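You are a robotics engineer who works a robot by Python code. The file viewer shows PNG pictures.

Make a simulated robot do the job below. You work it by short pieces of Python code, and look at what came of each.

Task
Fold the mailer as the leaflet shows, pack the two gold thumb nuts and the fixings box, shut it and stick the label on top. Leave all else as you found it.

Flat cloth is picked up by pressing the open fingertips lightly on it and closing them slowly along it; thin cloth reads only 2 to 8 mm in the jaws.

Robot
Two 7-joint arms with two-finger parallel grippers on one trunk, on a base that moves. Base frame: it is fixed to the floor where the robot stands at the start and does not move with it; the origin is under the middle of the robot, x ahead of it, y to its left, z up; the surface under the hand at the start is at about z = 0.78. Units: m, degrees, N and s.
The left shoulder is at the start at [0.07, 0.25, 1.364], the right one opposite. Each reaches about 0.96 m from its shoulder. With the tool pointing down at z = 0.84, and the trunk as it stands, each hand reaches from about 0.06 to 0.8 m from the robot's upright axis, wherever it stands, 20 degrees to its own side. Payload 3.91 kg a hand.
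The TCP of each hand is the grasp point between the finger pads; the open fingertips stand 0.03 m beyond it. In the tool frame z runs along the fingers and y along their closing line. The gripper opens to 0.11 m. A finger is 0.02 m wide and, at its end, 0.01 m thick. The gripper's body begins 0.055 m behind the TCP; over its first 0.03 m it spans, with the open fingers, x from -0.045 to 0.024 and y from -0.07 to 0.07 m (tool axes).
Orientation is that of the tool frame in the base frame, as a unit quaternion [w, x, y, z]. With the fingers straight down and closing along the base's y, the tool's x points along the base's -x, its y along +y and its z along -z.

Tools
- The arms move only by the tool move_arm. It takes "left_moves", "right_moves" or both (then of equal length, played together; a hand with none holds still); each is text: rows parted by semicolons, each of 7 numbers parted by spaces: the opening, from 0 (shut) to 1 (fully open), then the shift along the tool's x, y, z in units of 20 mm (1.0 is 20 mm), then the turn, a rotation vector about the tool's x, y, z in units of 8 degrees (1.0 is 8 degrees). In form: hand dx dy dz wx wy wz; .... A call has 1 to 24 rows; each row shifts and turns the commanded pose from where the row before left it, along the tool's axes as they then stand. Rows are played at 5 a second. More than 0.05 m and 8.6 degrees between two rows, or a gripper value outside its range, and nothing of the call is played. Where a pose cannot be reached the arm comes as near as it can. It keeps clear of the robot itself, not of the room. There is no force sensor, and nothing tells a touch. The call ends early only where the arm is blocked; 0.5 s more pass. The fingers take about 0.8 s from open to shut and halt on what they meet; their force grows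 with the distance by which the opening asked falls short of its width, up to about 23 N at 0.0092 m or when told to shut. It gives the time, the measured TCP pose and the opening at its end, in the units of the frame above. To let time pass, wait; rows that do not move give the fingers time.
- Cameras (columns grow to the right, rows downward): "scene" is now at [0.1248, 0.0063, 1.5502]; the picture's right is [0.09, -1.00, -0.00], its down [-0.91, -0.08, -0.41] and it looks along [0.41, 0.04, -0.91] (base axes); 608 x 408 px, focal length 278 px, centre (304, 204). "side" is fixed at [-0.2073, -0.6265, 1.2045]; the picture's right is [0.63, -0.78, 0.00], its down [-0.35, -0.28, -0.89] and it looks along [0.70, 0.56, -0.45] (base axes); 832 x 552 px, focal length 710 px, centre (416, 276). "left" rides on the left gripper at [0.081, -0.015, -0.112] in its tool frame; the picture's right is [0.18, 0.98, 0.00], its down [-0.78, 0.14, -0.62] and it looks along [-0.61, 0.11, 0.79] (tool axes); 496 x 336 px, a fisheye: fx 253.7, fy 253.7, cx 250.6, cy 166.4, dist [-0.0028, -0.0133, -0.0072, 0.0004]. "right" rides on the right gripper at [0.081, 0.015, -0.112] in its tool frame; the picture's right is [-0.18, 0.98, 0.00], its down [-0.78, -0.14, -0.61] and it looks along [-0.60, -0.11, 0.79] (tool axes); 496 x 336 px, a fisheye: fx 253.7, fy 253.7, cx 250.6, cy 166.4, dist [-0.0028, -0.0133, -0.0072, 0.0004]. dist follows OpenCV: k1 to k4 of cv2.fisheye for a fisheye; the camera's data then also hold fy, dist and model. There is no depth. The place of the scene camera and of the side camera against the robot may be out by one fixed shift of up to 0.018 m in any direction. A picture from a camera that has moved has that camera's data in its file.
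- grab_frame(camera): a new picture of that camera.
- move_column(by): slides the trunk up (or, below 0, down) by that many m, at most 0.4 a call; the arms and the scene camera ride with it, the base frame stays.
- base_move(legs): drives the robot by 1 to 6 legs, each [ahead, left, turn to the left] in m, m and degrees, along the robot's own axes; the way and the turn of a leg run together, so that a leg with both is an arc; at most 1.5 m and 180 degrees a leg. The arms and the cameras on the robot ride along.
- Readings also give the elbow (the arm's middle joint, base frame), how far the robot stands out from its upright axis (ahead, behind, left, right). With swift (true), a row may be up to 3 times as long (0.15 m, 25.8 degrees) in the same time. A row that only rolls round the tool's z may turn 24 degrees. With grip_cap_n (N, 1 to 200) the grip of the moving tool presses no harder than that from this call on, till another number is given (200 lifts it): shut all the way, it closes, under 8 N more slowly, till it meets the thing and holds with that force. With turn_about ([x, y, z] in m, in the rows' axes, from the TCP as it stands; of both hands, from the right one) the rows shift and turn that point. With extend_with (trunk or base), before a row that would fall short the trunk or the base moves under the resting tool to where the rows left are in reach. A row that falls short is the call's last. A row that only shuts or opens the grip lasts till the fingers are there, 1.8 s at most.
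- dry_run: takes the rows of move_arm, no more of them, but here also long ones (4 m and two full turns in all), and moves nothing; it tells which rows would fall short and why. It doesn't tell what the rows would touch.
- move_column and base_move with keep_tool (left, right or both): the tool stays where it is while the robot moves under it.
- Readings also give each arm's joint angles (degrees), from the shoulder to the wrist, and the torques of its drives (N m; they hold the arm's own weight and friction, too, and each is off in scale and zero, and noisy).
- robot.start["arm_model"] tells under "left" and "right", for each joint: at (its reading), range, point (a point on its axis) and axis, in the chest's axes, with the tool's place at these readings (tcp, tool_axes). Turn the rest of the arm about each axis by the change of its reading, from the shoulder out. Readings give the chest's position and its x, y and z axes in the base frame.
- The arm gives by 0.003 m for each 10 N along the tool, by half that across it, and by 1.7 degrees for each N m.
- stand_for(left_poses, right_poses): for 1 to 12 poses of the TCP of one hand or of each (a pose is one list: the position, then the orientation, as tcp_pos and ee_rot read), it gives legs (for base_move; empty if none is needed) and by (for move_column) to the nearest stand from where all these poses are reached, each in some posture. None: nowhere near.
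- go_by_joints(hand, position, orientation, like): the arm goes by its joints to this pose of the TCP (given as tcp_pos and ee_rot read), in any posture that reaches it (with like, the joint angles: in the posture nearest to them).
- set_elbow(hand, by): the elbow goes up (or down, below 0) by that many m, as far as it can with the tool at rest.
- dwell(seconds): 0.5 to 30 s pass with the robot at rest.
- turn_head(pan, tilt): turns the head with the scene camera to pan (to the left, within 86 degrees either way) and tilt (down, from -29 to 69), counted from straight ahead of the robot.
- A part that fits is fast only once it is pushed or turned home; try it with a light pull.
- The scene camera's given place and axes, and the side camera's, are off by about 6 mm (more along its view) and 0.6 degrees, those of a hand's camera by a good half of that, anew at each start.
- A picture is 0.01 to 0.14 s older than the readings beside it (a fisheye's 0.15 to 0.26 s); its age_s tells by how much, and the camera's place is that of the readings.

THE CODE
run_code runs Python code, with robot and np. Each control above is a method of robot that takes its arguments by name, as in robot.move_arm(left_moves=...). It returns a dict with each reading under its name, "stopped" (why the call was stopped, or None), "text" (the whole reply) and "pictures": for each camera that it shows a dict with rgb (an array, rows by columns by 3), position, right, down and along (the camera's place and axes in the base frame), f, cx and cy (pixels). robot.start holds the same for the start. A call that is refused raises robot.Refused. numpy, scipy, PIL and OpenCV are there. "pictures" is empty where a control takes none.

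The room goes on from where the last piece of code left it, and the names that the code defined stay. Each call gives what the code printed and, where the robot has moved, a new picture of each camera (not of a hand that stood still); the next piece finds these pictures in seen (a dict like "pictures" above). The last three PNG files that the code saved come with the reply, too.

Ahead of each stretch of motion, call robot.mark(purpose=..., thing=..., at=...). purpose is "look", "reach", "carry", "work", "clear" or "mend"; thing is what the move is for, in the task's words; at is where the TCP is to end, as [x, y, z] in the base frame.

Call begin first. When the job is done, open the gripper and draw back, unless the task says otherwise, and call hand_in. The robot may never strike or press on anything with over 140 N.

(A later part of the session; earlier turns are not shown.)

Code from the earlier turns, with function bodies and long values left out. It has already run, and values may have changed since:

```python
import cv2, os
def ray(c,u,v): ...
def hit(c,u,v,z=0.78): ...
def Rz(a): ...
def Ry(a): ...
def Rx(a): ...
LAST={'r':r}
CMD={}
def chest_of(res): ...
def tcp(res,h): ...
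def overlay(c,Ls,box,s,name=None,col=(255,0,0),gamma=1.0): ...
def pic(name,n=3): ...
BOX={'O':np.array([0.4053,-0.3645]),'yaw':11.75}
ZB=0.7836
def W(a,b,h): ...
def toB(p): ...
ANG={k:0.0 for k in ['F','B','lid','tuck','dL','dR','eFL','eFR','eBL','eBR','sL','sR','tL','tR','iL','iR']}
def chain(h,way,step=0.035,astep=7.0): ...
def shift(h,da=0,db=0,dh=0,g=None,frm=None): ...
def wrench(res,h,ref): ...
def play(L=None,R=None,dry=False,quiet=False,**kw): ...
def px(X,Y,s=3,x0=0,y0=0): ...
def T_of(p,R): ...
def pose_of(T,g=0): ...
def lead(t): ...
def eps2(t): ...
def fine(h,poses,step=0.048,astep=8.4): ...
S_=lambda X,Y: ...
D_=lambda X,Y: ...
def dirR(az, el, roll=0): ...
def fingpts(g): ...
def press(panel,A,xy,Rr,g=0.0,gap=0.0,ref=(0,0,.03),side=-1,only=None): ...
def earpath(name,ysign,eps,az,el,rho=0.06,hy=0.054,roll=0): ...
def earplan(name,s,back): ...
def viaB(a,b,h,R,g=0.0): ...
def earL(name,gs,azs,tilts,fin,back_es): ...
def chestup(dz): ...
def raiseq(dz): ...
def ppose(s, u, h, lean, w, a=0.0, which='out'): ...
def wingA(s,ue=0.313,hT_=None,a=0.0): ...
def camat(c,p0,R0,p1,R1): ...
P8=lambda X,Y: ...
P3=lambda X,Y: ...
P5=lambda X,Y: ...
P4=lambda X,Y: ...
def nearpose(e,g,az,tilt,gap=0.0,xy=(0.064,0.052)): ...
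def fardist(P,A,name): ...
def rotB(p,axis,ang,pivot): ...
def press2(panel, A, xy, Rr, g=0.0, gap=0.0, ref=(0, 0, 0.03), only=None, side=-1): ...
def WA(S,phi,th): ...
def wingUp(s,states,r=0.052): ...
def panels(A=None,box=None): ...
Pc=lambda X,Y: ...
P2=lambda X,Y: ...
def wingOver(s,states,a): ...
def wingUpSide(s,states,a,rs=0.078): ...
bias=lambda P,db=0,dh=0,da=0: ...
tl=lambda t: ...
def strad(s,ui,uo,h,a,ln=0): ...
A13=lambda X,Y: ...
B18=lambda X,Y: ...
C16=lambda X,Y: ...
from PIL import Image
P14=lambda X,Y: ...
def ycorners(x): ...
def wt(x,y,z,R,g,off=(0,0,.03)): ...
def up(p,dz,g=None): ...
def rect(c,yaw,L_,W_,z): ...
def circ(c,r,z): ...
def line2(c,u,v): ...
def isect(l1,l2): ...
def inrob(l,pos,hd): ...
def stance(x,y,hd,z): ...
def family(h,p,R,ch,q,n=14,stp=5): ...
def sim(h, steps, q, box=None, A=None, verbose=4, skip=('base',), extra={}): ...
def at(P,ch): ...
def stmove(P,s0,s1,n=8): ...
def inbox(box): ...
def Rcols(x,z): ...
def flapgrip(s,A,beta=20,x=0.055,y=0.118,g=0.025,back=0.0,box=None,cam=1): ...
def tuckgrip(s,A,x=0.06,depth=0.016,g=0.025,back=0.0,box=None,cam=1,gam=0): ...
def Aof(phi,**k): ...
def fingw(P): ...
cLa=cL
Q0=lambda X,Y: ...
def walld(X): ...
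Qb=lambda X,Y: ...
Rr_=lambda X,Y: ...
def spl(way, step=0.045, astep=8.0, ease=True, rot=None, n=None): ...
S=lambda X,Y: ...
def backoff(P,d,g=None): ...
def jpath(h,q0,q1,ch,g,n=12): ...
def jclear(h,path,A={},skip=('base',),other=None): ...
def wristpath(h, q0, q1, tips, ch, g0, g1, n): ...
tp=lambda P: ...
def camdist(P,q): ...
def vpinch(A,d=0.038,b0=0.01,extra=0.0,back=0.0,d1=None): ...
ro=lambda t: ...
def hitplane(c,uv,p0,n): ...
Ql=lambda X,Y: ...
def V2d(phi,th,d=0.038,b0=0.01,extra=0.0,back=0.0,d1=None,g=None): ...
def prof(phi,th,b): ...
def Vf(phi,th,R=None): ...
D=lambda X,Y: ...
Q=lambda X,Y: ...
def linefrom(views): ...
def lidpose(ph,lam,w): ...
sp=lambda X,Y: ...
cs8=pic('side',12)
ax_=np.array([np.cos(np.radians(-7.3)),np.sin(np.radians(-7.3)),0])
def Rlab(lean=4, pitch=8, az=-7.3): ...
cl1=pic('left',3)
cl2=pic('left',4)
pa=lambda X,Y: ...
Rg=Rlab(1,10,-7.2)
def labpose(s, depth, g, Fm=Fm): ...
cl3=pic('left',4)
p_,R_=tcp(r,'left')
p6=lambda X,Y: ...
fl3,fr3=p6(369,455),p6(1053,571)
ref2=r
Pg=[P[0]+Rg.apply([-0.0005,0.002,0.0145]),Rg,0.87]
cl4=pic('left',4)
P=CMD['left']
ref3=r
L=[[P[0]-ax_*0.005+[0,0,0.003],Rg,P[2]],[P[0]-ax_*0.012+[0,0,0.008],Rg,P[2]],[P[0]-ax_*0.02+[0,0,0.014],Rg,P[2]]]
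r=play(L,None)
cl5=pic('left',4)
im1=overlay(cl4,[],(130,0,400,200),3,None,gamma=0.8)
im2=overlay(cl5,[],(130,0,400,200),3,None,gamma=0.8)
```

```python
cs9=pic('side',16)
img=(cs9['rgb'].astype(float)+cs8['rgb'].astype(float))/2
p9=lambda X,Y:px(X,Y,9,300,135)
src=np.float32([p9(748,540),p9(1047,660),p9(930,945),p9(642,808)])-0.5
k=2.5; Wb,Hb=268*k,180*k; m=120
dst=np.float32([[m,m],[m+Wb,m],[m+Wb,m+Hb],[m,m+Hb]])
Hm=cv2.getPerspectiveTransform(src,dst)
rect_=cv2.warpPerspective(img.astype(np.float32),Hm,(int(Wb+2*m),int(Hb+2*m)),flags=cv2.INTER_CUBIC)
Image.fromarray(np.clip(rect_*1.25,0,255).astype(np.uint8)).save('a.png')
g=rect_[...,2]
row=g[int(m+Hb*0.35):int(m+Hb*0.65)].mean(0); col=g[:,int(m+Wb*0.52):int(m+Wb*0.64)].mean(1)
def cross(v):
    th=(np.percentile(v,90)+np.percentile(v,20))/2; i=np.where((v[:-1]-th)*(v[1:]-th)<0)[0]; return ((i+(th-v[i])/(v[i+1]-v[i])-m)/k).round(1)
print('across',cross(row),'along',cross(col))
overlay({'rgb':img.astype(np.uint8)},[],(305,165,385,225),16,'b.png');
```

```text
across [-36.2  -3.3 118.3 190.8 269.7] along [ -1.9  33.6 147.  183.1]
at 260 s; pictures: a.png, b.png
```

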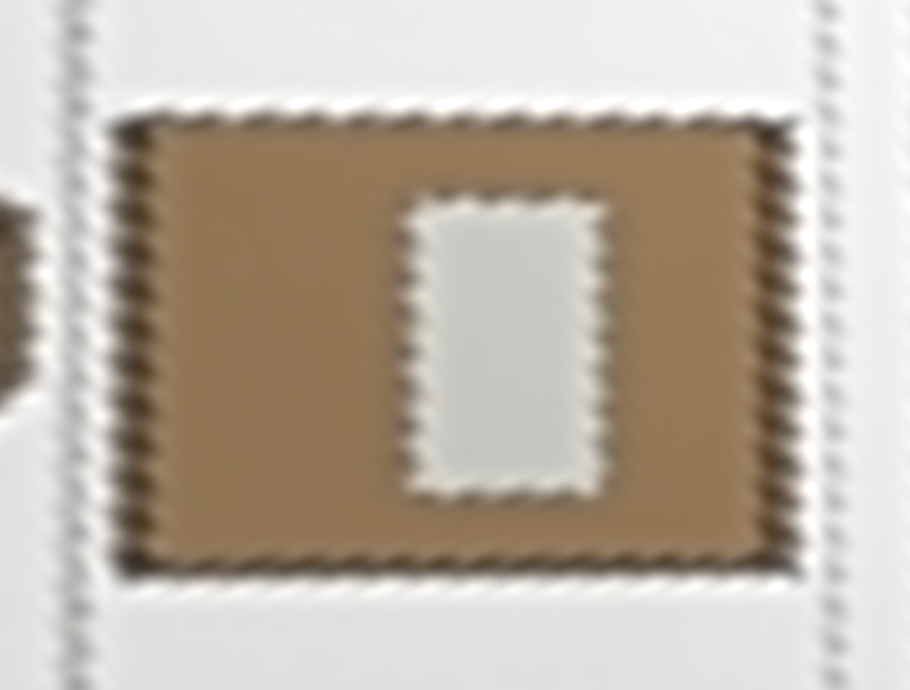

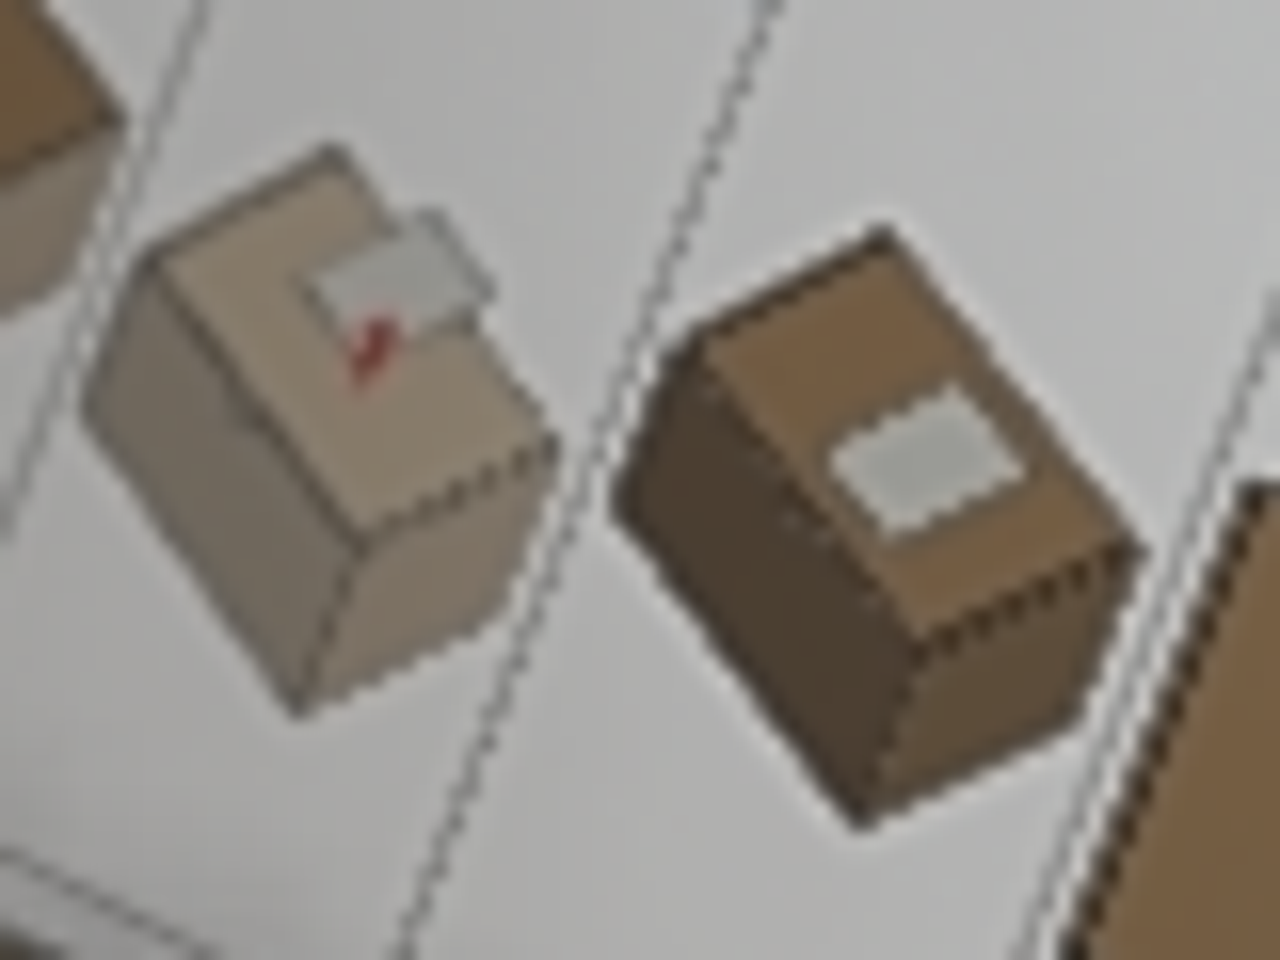

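```python
p4,R4=tcp(ref3,'left')
A_,B_=hit(cl4,*px(325,700,6,130,20),0.856),hit(cl4,*px(1042,803,6,130,20),0.856)
print('width',np.linalg.norm(A_-B_), 'tool',R4.inv().apply(A_-p4).round(4),R4.inv().apply(B_-p4).round(4))
print('length',np.linalg.norm(hit(cl1,*px(535,399),0.856)-hit(cl1,*px(617,27),0.856)))
e1=hit(cl4,*px(1420,0,6,130,20),0.856)-B_; e2=hit(cl4,*px(338,0,6,130,20),0.856)-A_; print(np.degrees(np.arctan2(e1[1],e1[0])),np.degrees(np.arctan2(e2[1],e2[0])), np.degrees(np.arctan2(*R4.apply([1,0,0])[[1,0]])))
LL,LW=0.114,0.076
ft=R4.inv().apply((A_+B_)/2-p4); ft[1]=0.0   # held symmetrically between the pads
ux=Rg.inv().apply(np.array([np.cos(np.radians(-7.2)),np.sin(np.radians(-7.2)),0])); uy=Rg.inv().apply(np.array([-np.sin(np.radians(-7.2)),np.cos(np.radians(-7.2)),0]))
ct=ft+ux*LL/2; print('centre in tool',ct.round(4))
def labelpts(P): return P[0]+P[1].apply(np.array([ct+sx*ux*LL/2+sy*uy*LW/2 for sx,sy in [(-1,-1),(1,-1),(1,1),(-1,1),(-1,-1)]]))
def place(h,a=0.006,b=-0.021,pitch=0):
    R=Rz(BOX['yaw'])*Ry(pitch)*Rz(7.2)*Rg
    return [W(a,b,h)-R.apply(ct),R,CMD['left'][2]]
Pov=place(0.089+0.05)
print(Pov[0],[toB(x).round(4) for x in fingw(place(0.099))[0][1:3]])
r=LAST['r']; ch=chest_of(r); qL=np.array(r['left_joint angles']); g=CMD['left'][2]
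def Rcar(az,lean=0,pitch=0): return Rz(az)*Rx(lean)*Ry(pitch)*Rz(7.2)*Rg
P=CMD['left']
way=[P,[np.array([0.742,0.32,0.925]),Rg,g],[np.array([0.76,0.22,0.95]),Rcar(-9),g],[np.array([0.775,0.05,0.95]),Rcar(-14),g],[np.array([0.745,-0.14,0.96]),Rcar(-24),g],[np.array([0.63,-0.36,0.975]),Rcar(-40),g],Pov]
L=spl(way); print(len(L))
sim('left',[(P_,ch) for P_ in L],qL,box=BOX,A=ANG,verbose=1)
print('label-wall',min(walld(labelpts(P_)) for P_ in L))
play(L,None,dry=True);
```

```text
width 0.07201485002681797 tool [-0.0042 -0.0373  0.0151] [-0.0031  0.0347  0.0137]
length 0.11394412382919436
-9.438917414469516 -6.73015583139922 -7.050576125614496
centre in tool [ 0.0525 -0.      0.0045]
[ 0.50802937 -0.47664594  0.93614056] [array([-0.0599, -0.0572,  0.0841]), array([-0.0402, -0.0572,  0.0806])]
22
   0 [0.74 0.32 0.92] [  20.   88. -101.   73.  -39.   27.  -10.] elb [0.65 0.28 1.46]
   1 [0.75 0.29 0.94] [  24.   91. -100.   78.  -52.   29.    1.] elb [0.65 0.28 1.47]
   2 [0.76 0.24 0.95] [ 27.  91. -96.  82. -65.  32.  14.] elb [0.65 0.28 1.48]
   3 [0.76 0.2  0.95] [ 29.  90. -94.  85. -73.  35.  23.] elb [0.65 0.27 1.47]
   4 [0.77 0.16 0.95] [ 31.  88. -91.  86. -80.  39.  29.] elb [0.66 0.27 1.46]
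   5 [0.77 0.11 0.95] [ 34.  85. -90.  87. -85.  43.  34.] elb [0.66 0.26 1.44]
   6 [0.77 0.07 0.95] [ 36.  82. -88.  88. -89.  46.  39.] elb [0.67 0.24 1.43]
   7 [0.77 0.03 0.95] [ 38.  79. -87.  88. -93.  50.  42.] elb [0.68 0.23 1.41]
   8 [ 0.77 -0.01  0.95] [ 41.  75. -86.  89. -96.  54.  45.] elb [0.69 0.21 1.4 ]
   9 [ 0.76 -0.06  0.95] [ 43.  72. -86.  90. -98.  57.  48.] elb [0.69 0.19 1.38]
   10 [ 0.76 -0.1   0.96] [  45.   68.  -85.   90. -101.   60.   50.] elb [0.7  0.17 1.37]
   11 [ 0.75 -0.14  0.96] [  47.   64.  -85.   89. -102.   63.   52.] elb [0.7  0.14 1.36]
   12 [ 0.73 -0.18  0.96] [  49.   60.  -85.   89. -104.   66.   53.] elb [0.71 0.11 1.35]
   13 [ 0.72 -0.22  0.97] [  50.   55.  -85.   88. -105.   68.   54.] elb [0.71 0.08 1.33]
   14 [ 0.7  -0.26  0.97] [  52.   51.  -86.   87. -106.   71.   55.] elb [0.71 0.05 1.32]
   15 [ 0.68 -0.29  0.97] [  53.   46.  -86.   86. -107.   73.   56.] elb [0.71 0.02 1.32]
   16 [ 0.65 -0.33  0.97] [  54.   41.  -87.   85. -108.   74.   57.] elb [ 0.7  -0.01  1.31]
   17 [ 0.63 -0.36  0.97] [  55.   36.  -87.   83. -108.   76.   57.] elb [ 0.69 -0.04  1.3 ]
   18 [ 0.6  -0.39  0.97] [  56.   31.  -88.   80. -109.   76.   58.] elb [ 0.68 -0.08  1.29]
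   19 [ 0.57 -0.42  0.96] [  55.   26.  -88.   76. -110.   77.   58.] elb [ 0.66 -0.11  1.28]
   20 [ 0.54 -0.45  0.95] [  55.   20.  -89.   72. -111.   76.   58.] elb [ 0.64 -0.14  1.27]
   21 [ 0.51 -0.48  0.94] [  54.   14.  -90.   67. -111.   76.   58.] elb [ 0.61 -0.17  1.26]
left margins [ 86.  37.  46.  54.  53.  38. 114.] | body-wall 31@0; arm-wall 40@0; fing-lid 34@21; fing-tuck 41@21
label-wall 0.0614442981618274
every row is in reach
at 260 s; pictures: scene, side
```

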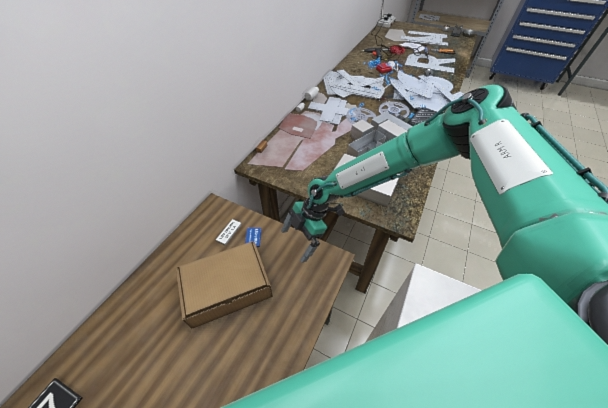

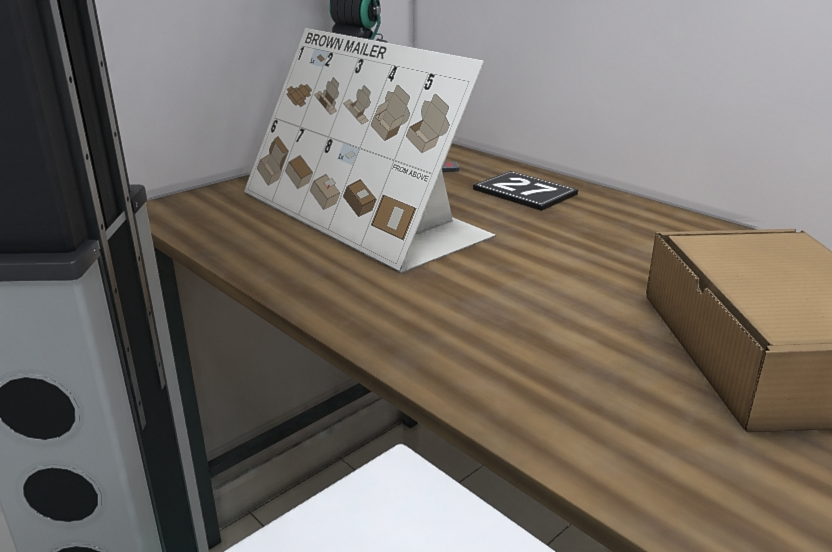

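```python
robot.mark(purpose='carry',thing='label',at=place(0.10)[0].tolist())
r=play(L,None); LAST['r']=r
cs=pic('side',4); cl=pic('left',4); cr=pic('right',4)
p_,R_=tcp(r,'left'); Pn=[p_,R_,g]
tgt=np.array([W(0.006+sx*LL/2,-0.021+sy*LW/2,0.0895) for sx,sy in [(-1,-1),(1,-1),(1,1),(-1,1),(-1,-1)]])
lidw=panels()['lid']
overlay(cs,[labelpts(Pn),tgt,lidw],(640,150,832,400),5,'a.png',gamma=0.85)
overlay(cl,[labelpts(Pn),tgt,lidw],(0,0,496,336),3,'b.png',gamma=0.85)
overlay(cr,[labelpts(Pn),tgt,lidw],(110,30,350,210),6,'c.png',gamma=0.85);
```

```text
t 265.3 chest z 1.4913
left [ 0.5105 -0.4772  0.9366] err mm [ 2.5 -0.6  0.5] deg [-0.1 -0.   0.1] w 0.0755 q [54.5, 15.1, -90.1, 68.7, -111.5, 75.4, 58.5] elb [0.6154, -0.167, 1.2656] tq [22.61, -0.6, 7.7, 3.86, 0.14, 0.13, 0.06]
right [ 0.3432 -0.6357  1.0023] err mm [-0.1  0.4 -1.3] deg [ 0.   0.  -0.1] w 0.1097 q [82.3, 35.3, -129.8, 85.4, -54.6, 31.0, 103.1] elb [0.0194, -0.7027, 1.4338] tq [24.33, 1.61, 11.3, 0.31, 0.78, -0.3, -0.08]
at 265 s; pictures: scene, left, side, a.png, b.png, c.png
```

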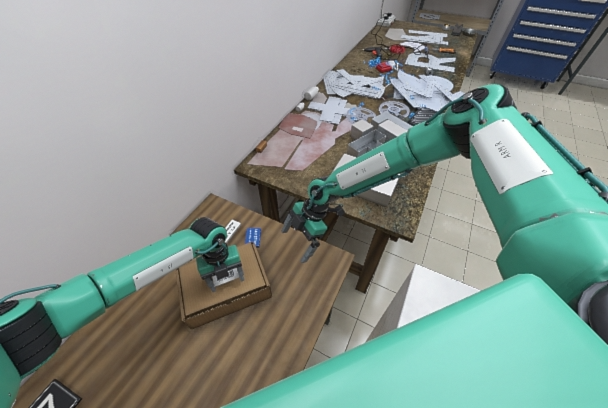

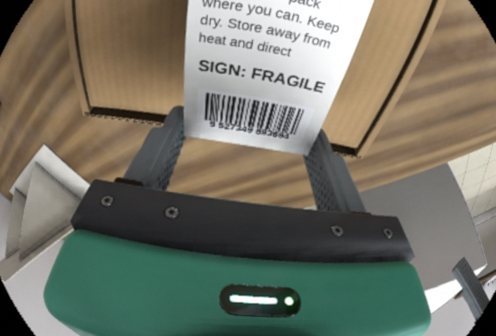

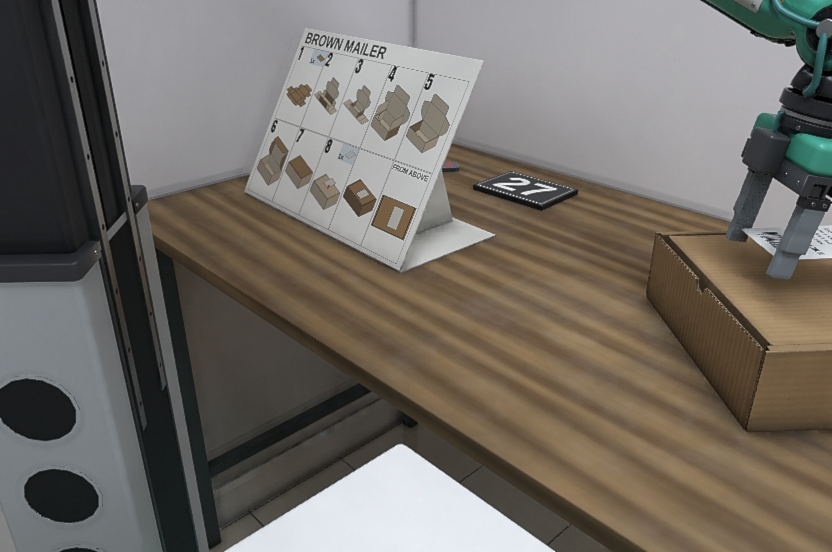

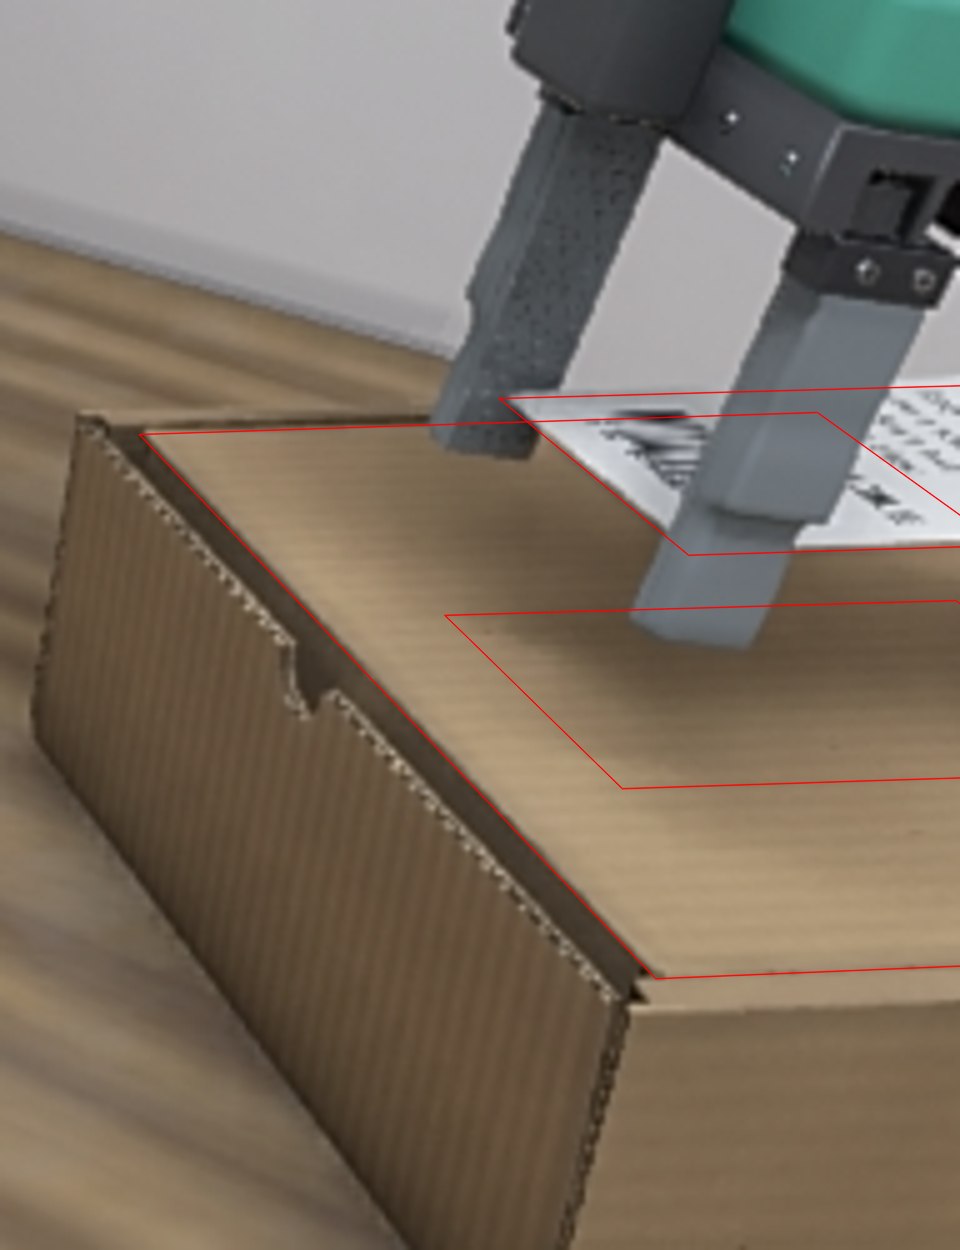

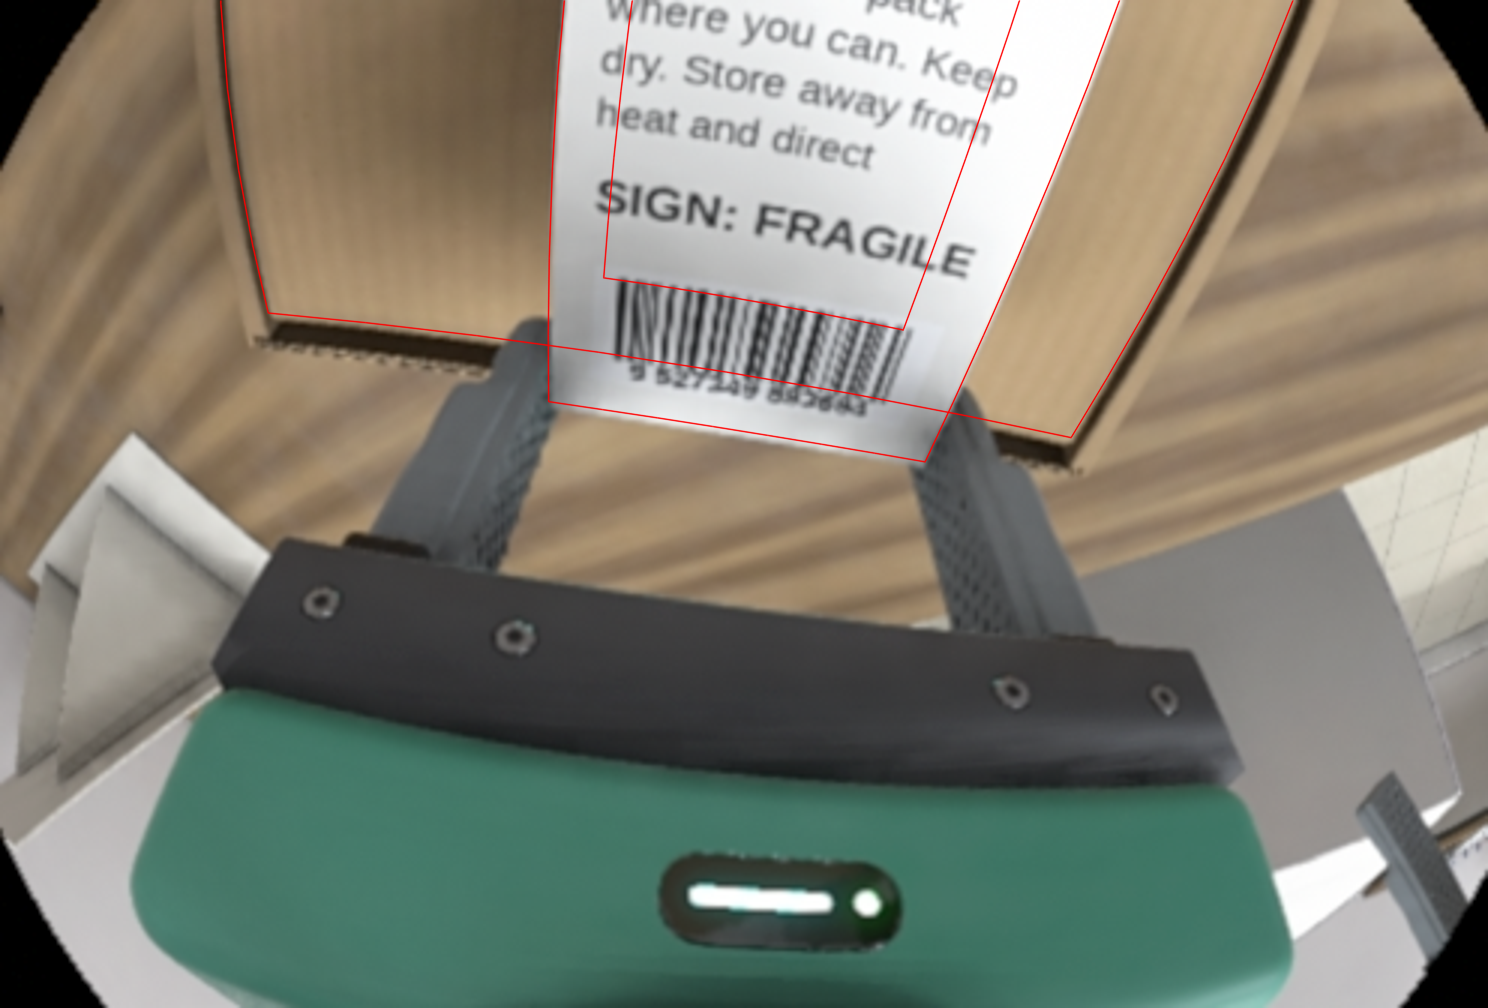

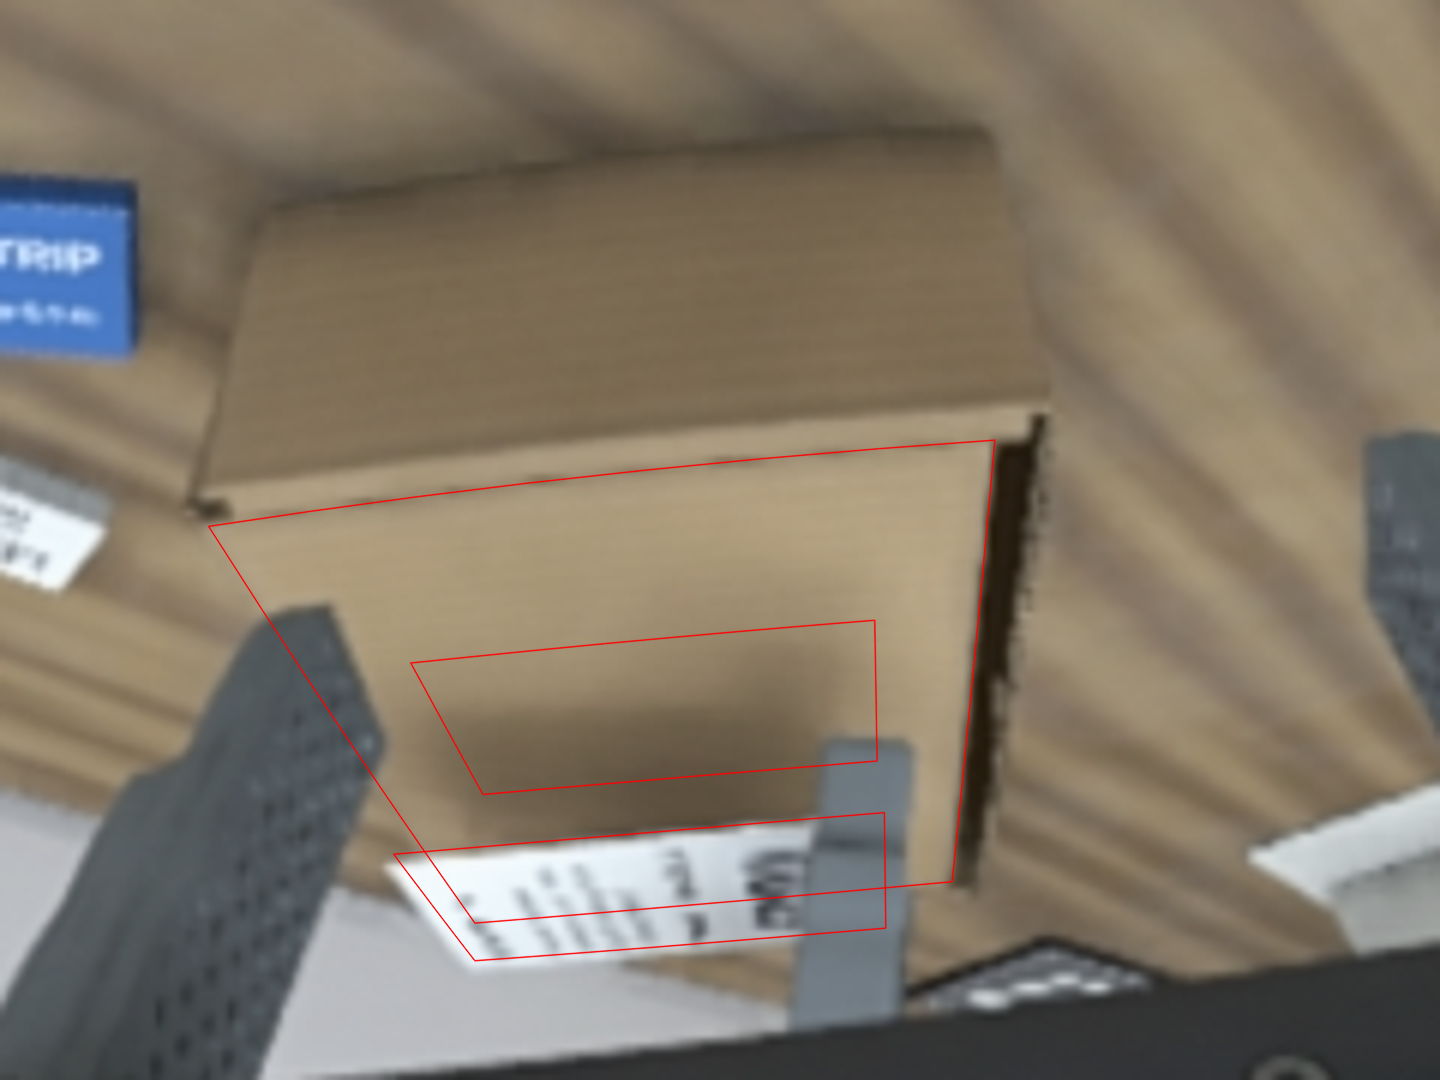

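```python
hl=toB(panels()['lid'][:4].mean(0))[2]+0.001; print('lid top',hl)
for pit in (6,7,8):
    P_=place(hl+0.057*np.sin(np.radians(pit)),pitch=pit)
    print(pit,[toB(x)[2].round(4) for x in labelpts(P_)[:4]],[toB(P_[0]+P_[1].apply([0.009,s*0.043,0.0275]))[2].round(4) for s in (1,-1)])
pit=7.5
def placeC(dh):
    P_=place(hl+0.057*np.sin(np.radians(pit))+dh,a=0.006-0.004,b=-0.021-0.0014,pitch=pit)
    return rotB(P_,[1,0,0],-1.0,(0.002,-0.0224,hl+0.007))
Pd=placeC(0.004)
print([toB(Pd[0]+Pd[1].apply([0.009,s*0.043,0.0275]))[2].round(4) for s in (1,-1)],[toB(x)[2].round(4) for x in labelpts(Pd)[:4]])
L=chain('left',[placeC(0.014),Pd],step=0.02,astep=5)
ref4=r
robot.mark(purpose='carry',thing='label',at=Pd[0].tolist())
r=play(L,None); LAST['r']=r
print(wrench(r,'left',ref4))
cs=pic('side',4); cl=pic('left',4); cr=pic('right',4)
tgt=np.array([W(0.006+sx*LL/2,-0.021+sy*LW/2,hl) for sx,sy in [(-1,-1),(1,-1),(1,1),(-1,1),(-1,-1)]])
overlay(cs,[tgt,lidw],(640,190,832,400),6,'a.png',gamma=0.85)
overlay(cl,[tgt,lidw],(0,0,496,336),3,'b.png',gamma=0.85)
overlay(cr,[tgt,lidw],(110,30,350,210),6,'c.png',gamma=0.85);
```

```text
lid top 0.08822384028128072
6 [np.float64(0.1001), np.float64(0.0882), np.float64(0.0882), np.float64(0.1001)] [np.float64(0.0833), np.float64(0.0848)]
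7 [np.float64(0.1021), np.float64(0.0882), np.float64(0.0882), np.float64(0.1021)] [np.float64(0.0851), np.float64(0.0866)]
8 [np.float64(0.1041), np.float64(0.0882), np.float64(0.0882), np.float64(0.1041)] [np.float64(0.087), np.float64(0.0885)]
[np.float64(0.0908), np.float64(0.0908)] [np.float64(0.1078), np.float64(0.0929), np.float64(0.0916), np.float64(0.1064)]
t 266.4 chest z 1.4913
left [ 0.5072 -0.4759  0.9026] err mm [ 1.1  0.1 -0.7] deg [ 0.1 -0.1  0.2] w 0.0755 q [52.2, 10.5, -88.8, 56.5, -105.4, 76.5, 49.2] elb [0.5894, -0.1859, 1.2498] tq [22.47, -2.12, 6.73, 3.23, 0.29, 0.18, -0.01]
right [ 0.3431 -0.6356  1.0025] err mm [-0.2  0.5 -1.1] deg [ 0. -0.  0.] w 0.1097 q [82.4, 35.3, -129.8, 85.4, -54.7, 31.0, 103.2] elb [0.0194, -0.7027, 1.4338] tq [22.44, 1.55, 11.33, -1.39, 0.89, -0.13, -0.13]
[-0.6 -0.7 -0.5]
at 266 s; pictures: scene, left, side, a.png, b.png, c.png
```

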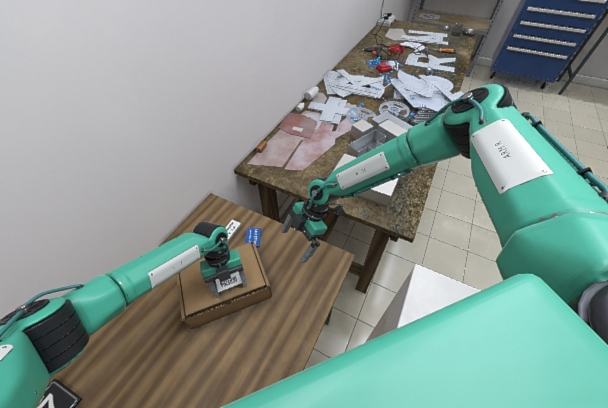

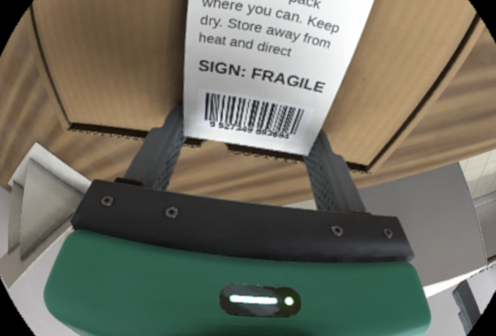

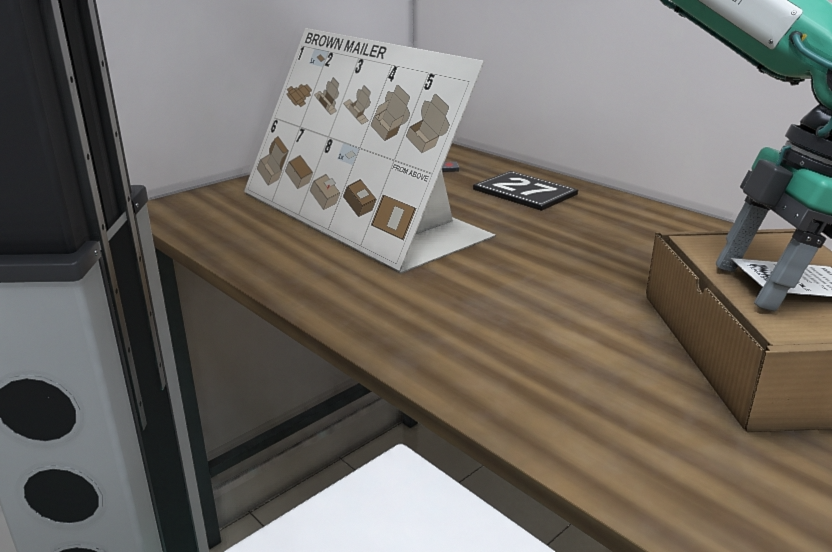

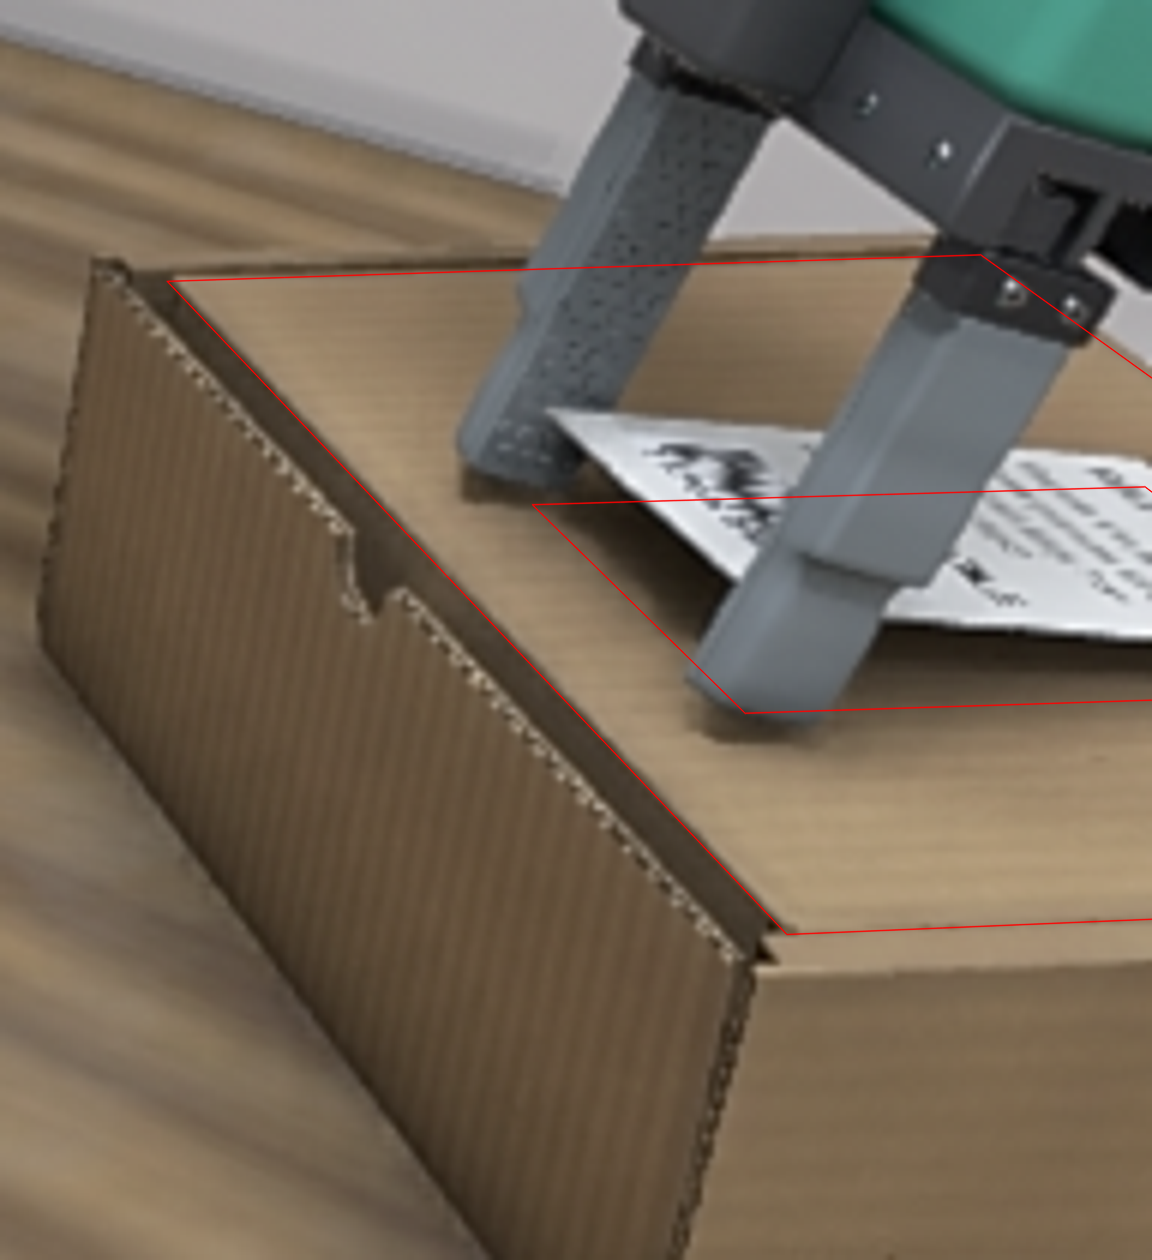

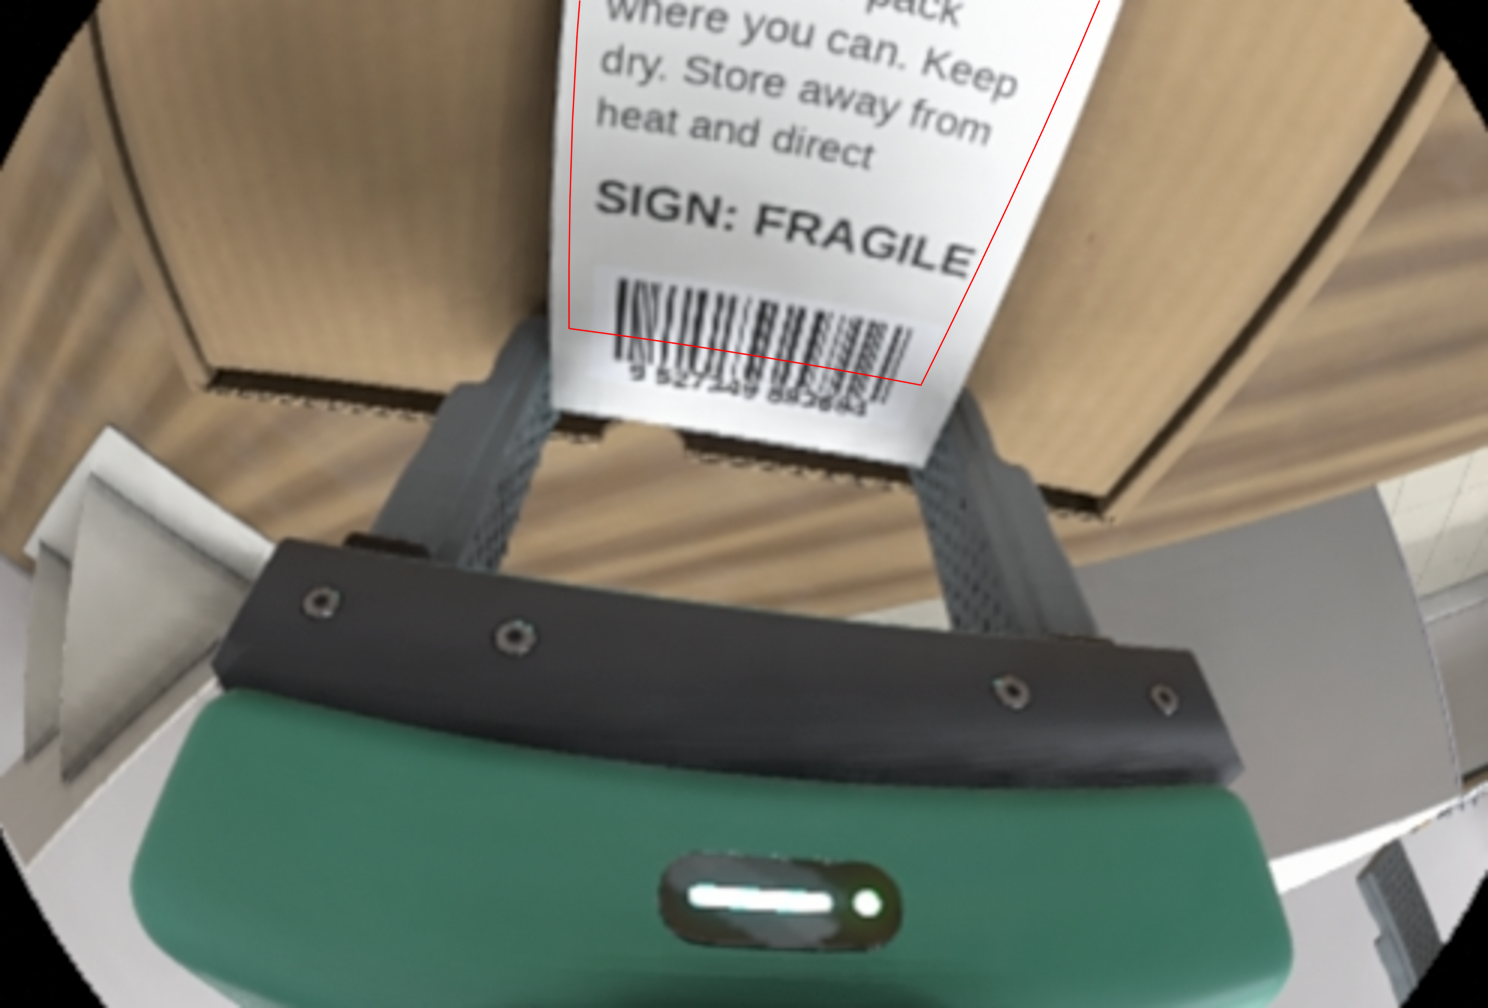

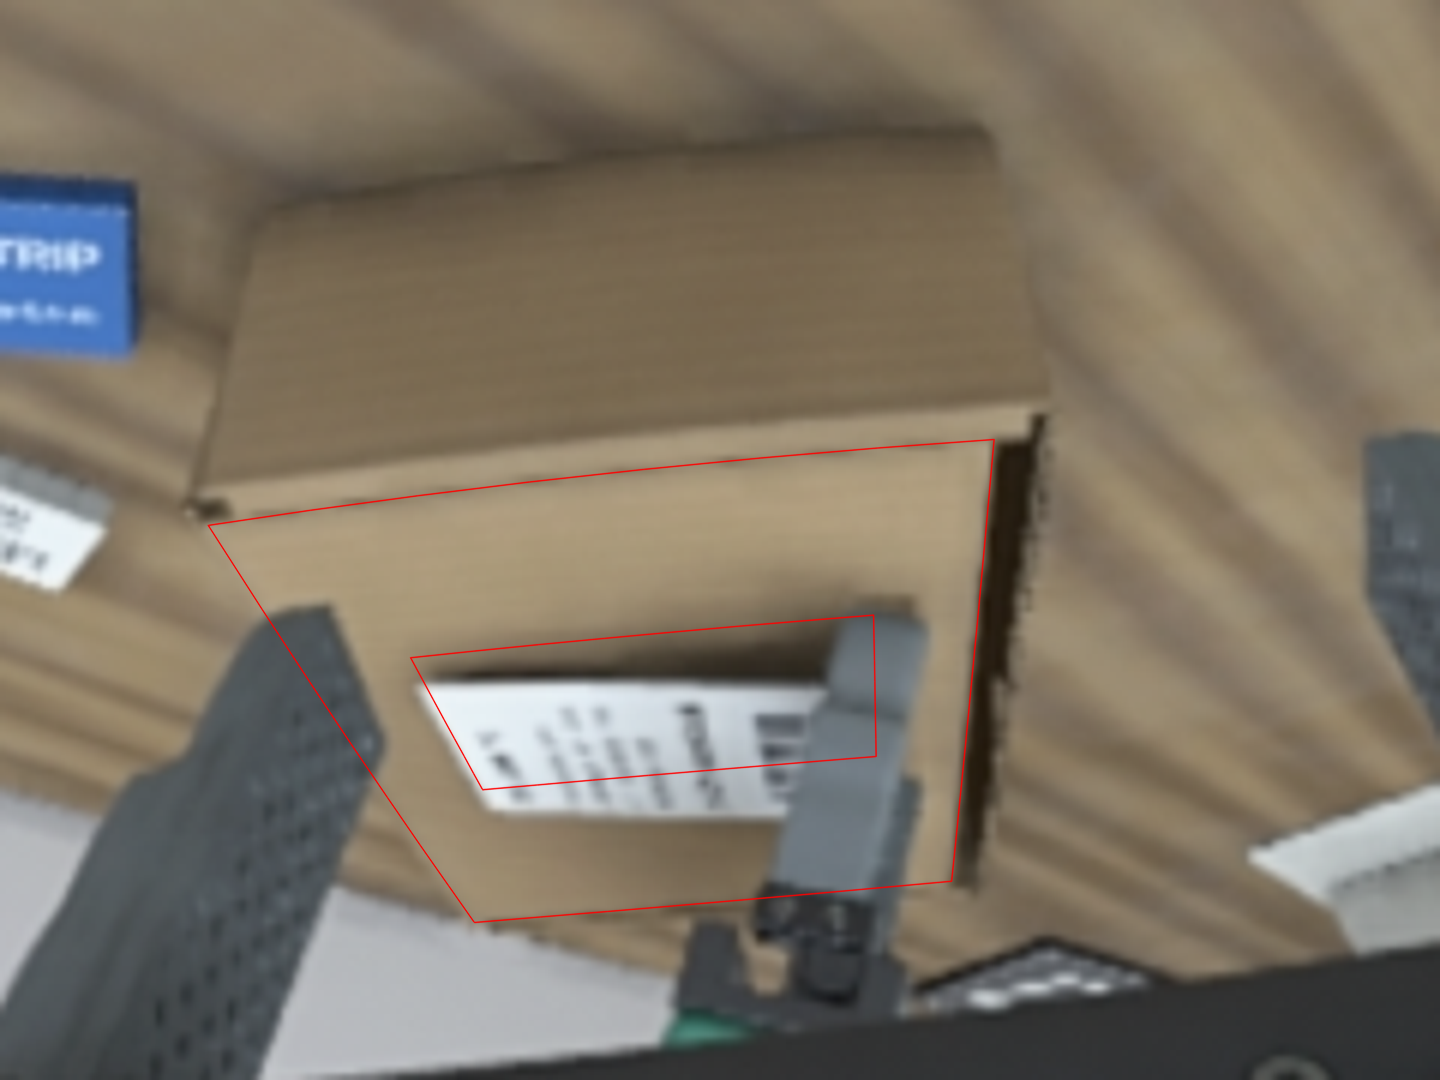

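```python
zl=ZB+hl
A_,B_=hit(cl,*px(213,367),zl),hit(cl,*px(1100,497),zl)
print(toB(A_).round(4),toB(B_).round(4),np.linalg.norm(A_-B_))
p_,R_=tcp(r,'left'); Pn=[p_,R_,g]
print([toB(x).round(4) for x in labelpts(Pn)[:4]])
mid=(toB(A_)+toB(B_))/2; cen=toB(labelpts(Pn)[:4].mean(0)); print('label centre from lid front edge',(cen-mid).round(4),'lid edge angle',np.degrees(np.arctan2(*(toB(A_)-toB(B_))[[0,1]])))
```

```text
[-0.0782  0.119   0.0882] [-0.0786 -0.1221  0.0882] 0.24109967774949556
[array([-0.0537, -0.0593,  0.1069]), array([ 0.0593, -0.0592,  0.092 ]), array([0.0591, 0.0168, 0.0909]), array([-0.0539,  0.0167,  0.1058])]
label centre from lid front edge [ 0.0811 -0.0197  0.0107] lid edge angle 0.10273426373650468
at 266 s; pictures: none, as the robot has not moved
```

```python
Pr=shift('left',0.001,-0.001,-0.0035)
L=[Pr,[Pr[0],Pr[1],0.085/0.11],[Pr[0],Pr[1],0.085/0.11]]
robot.mark(purpose='carry',thing='label',at=Pr[0].tolist())
r=play(L,None); LAST['r']=r
print(wrench(r,'left',ref4))
cs=pic('side',4); cl=pic('left',4); cr=pic('right',4)
overlay(cs,[tgt,lidw],(640,190,832,400),6,'a.png',gamma=0.85)
overlay(cl,[tgt,lidw],(0,0,496,336),3,'b.png',gamma=0.85)
overlay(cr,[tgt,lidw],(110,30,350,210),6,'c.png',gamma=0.85);
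```

```text
t 267.3 chest z 1.4913
left [ 0.5064 -0.478   0.9008] err mm [ 0.4 -0.6  1. ] deg [ 0.1 -0.1  0.2] w 0.0843 q [52.0, 10.0, -88.8, 55.4, -105.3, 76.2, 48.6] elb [0.5862, -0.1857, 1.2484] tq [22.36, -2.26, 6.2, 2.62, 0.08, -0.12, 0.04]
right [ 0.3432 -0.6357  1.0023] err mm [-0.1  0.4 -1.3] deg [ 0. -0.  0.] w 0.1097 q [82.3, 35.3, -129.8, 85.3, -54.6, 31.1, 103.1] elb [0.0194, -0.7027, 1.4338] tq [24.32, 0.87, 11.0, -0.63, 0.64, -0.29, -0.21]
[ 0.5 -1.2 -2.6]
at 267 s; pictures: scene, left, side, a.png, b.png, c.png
```

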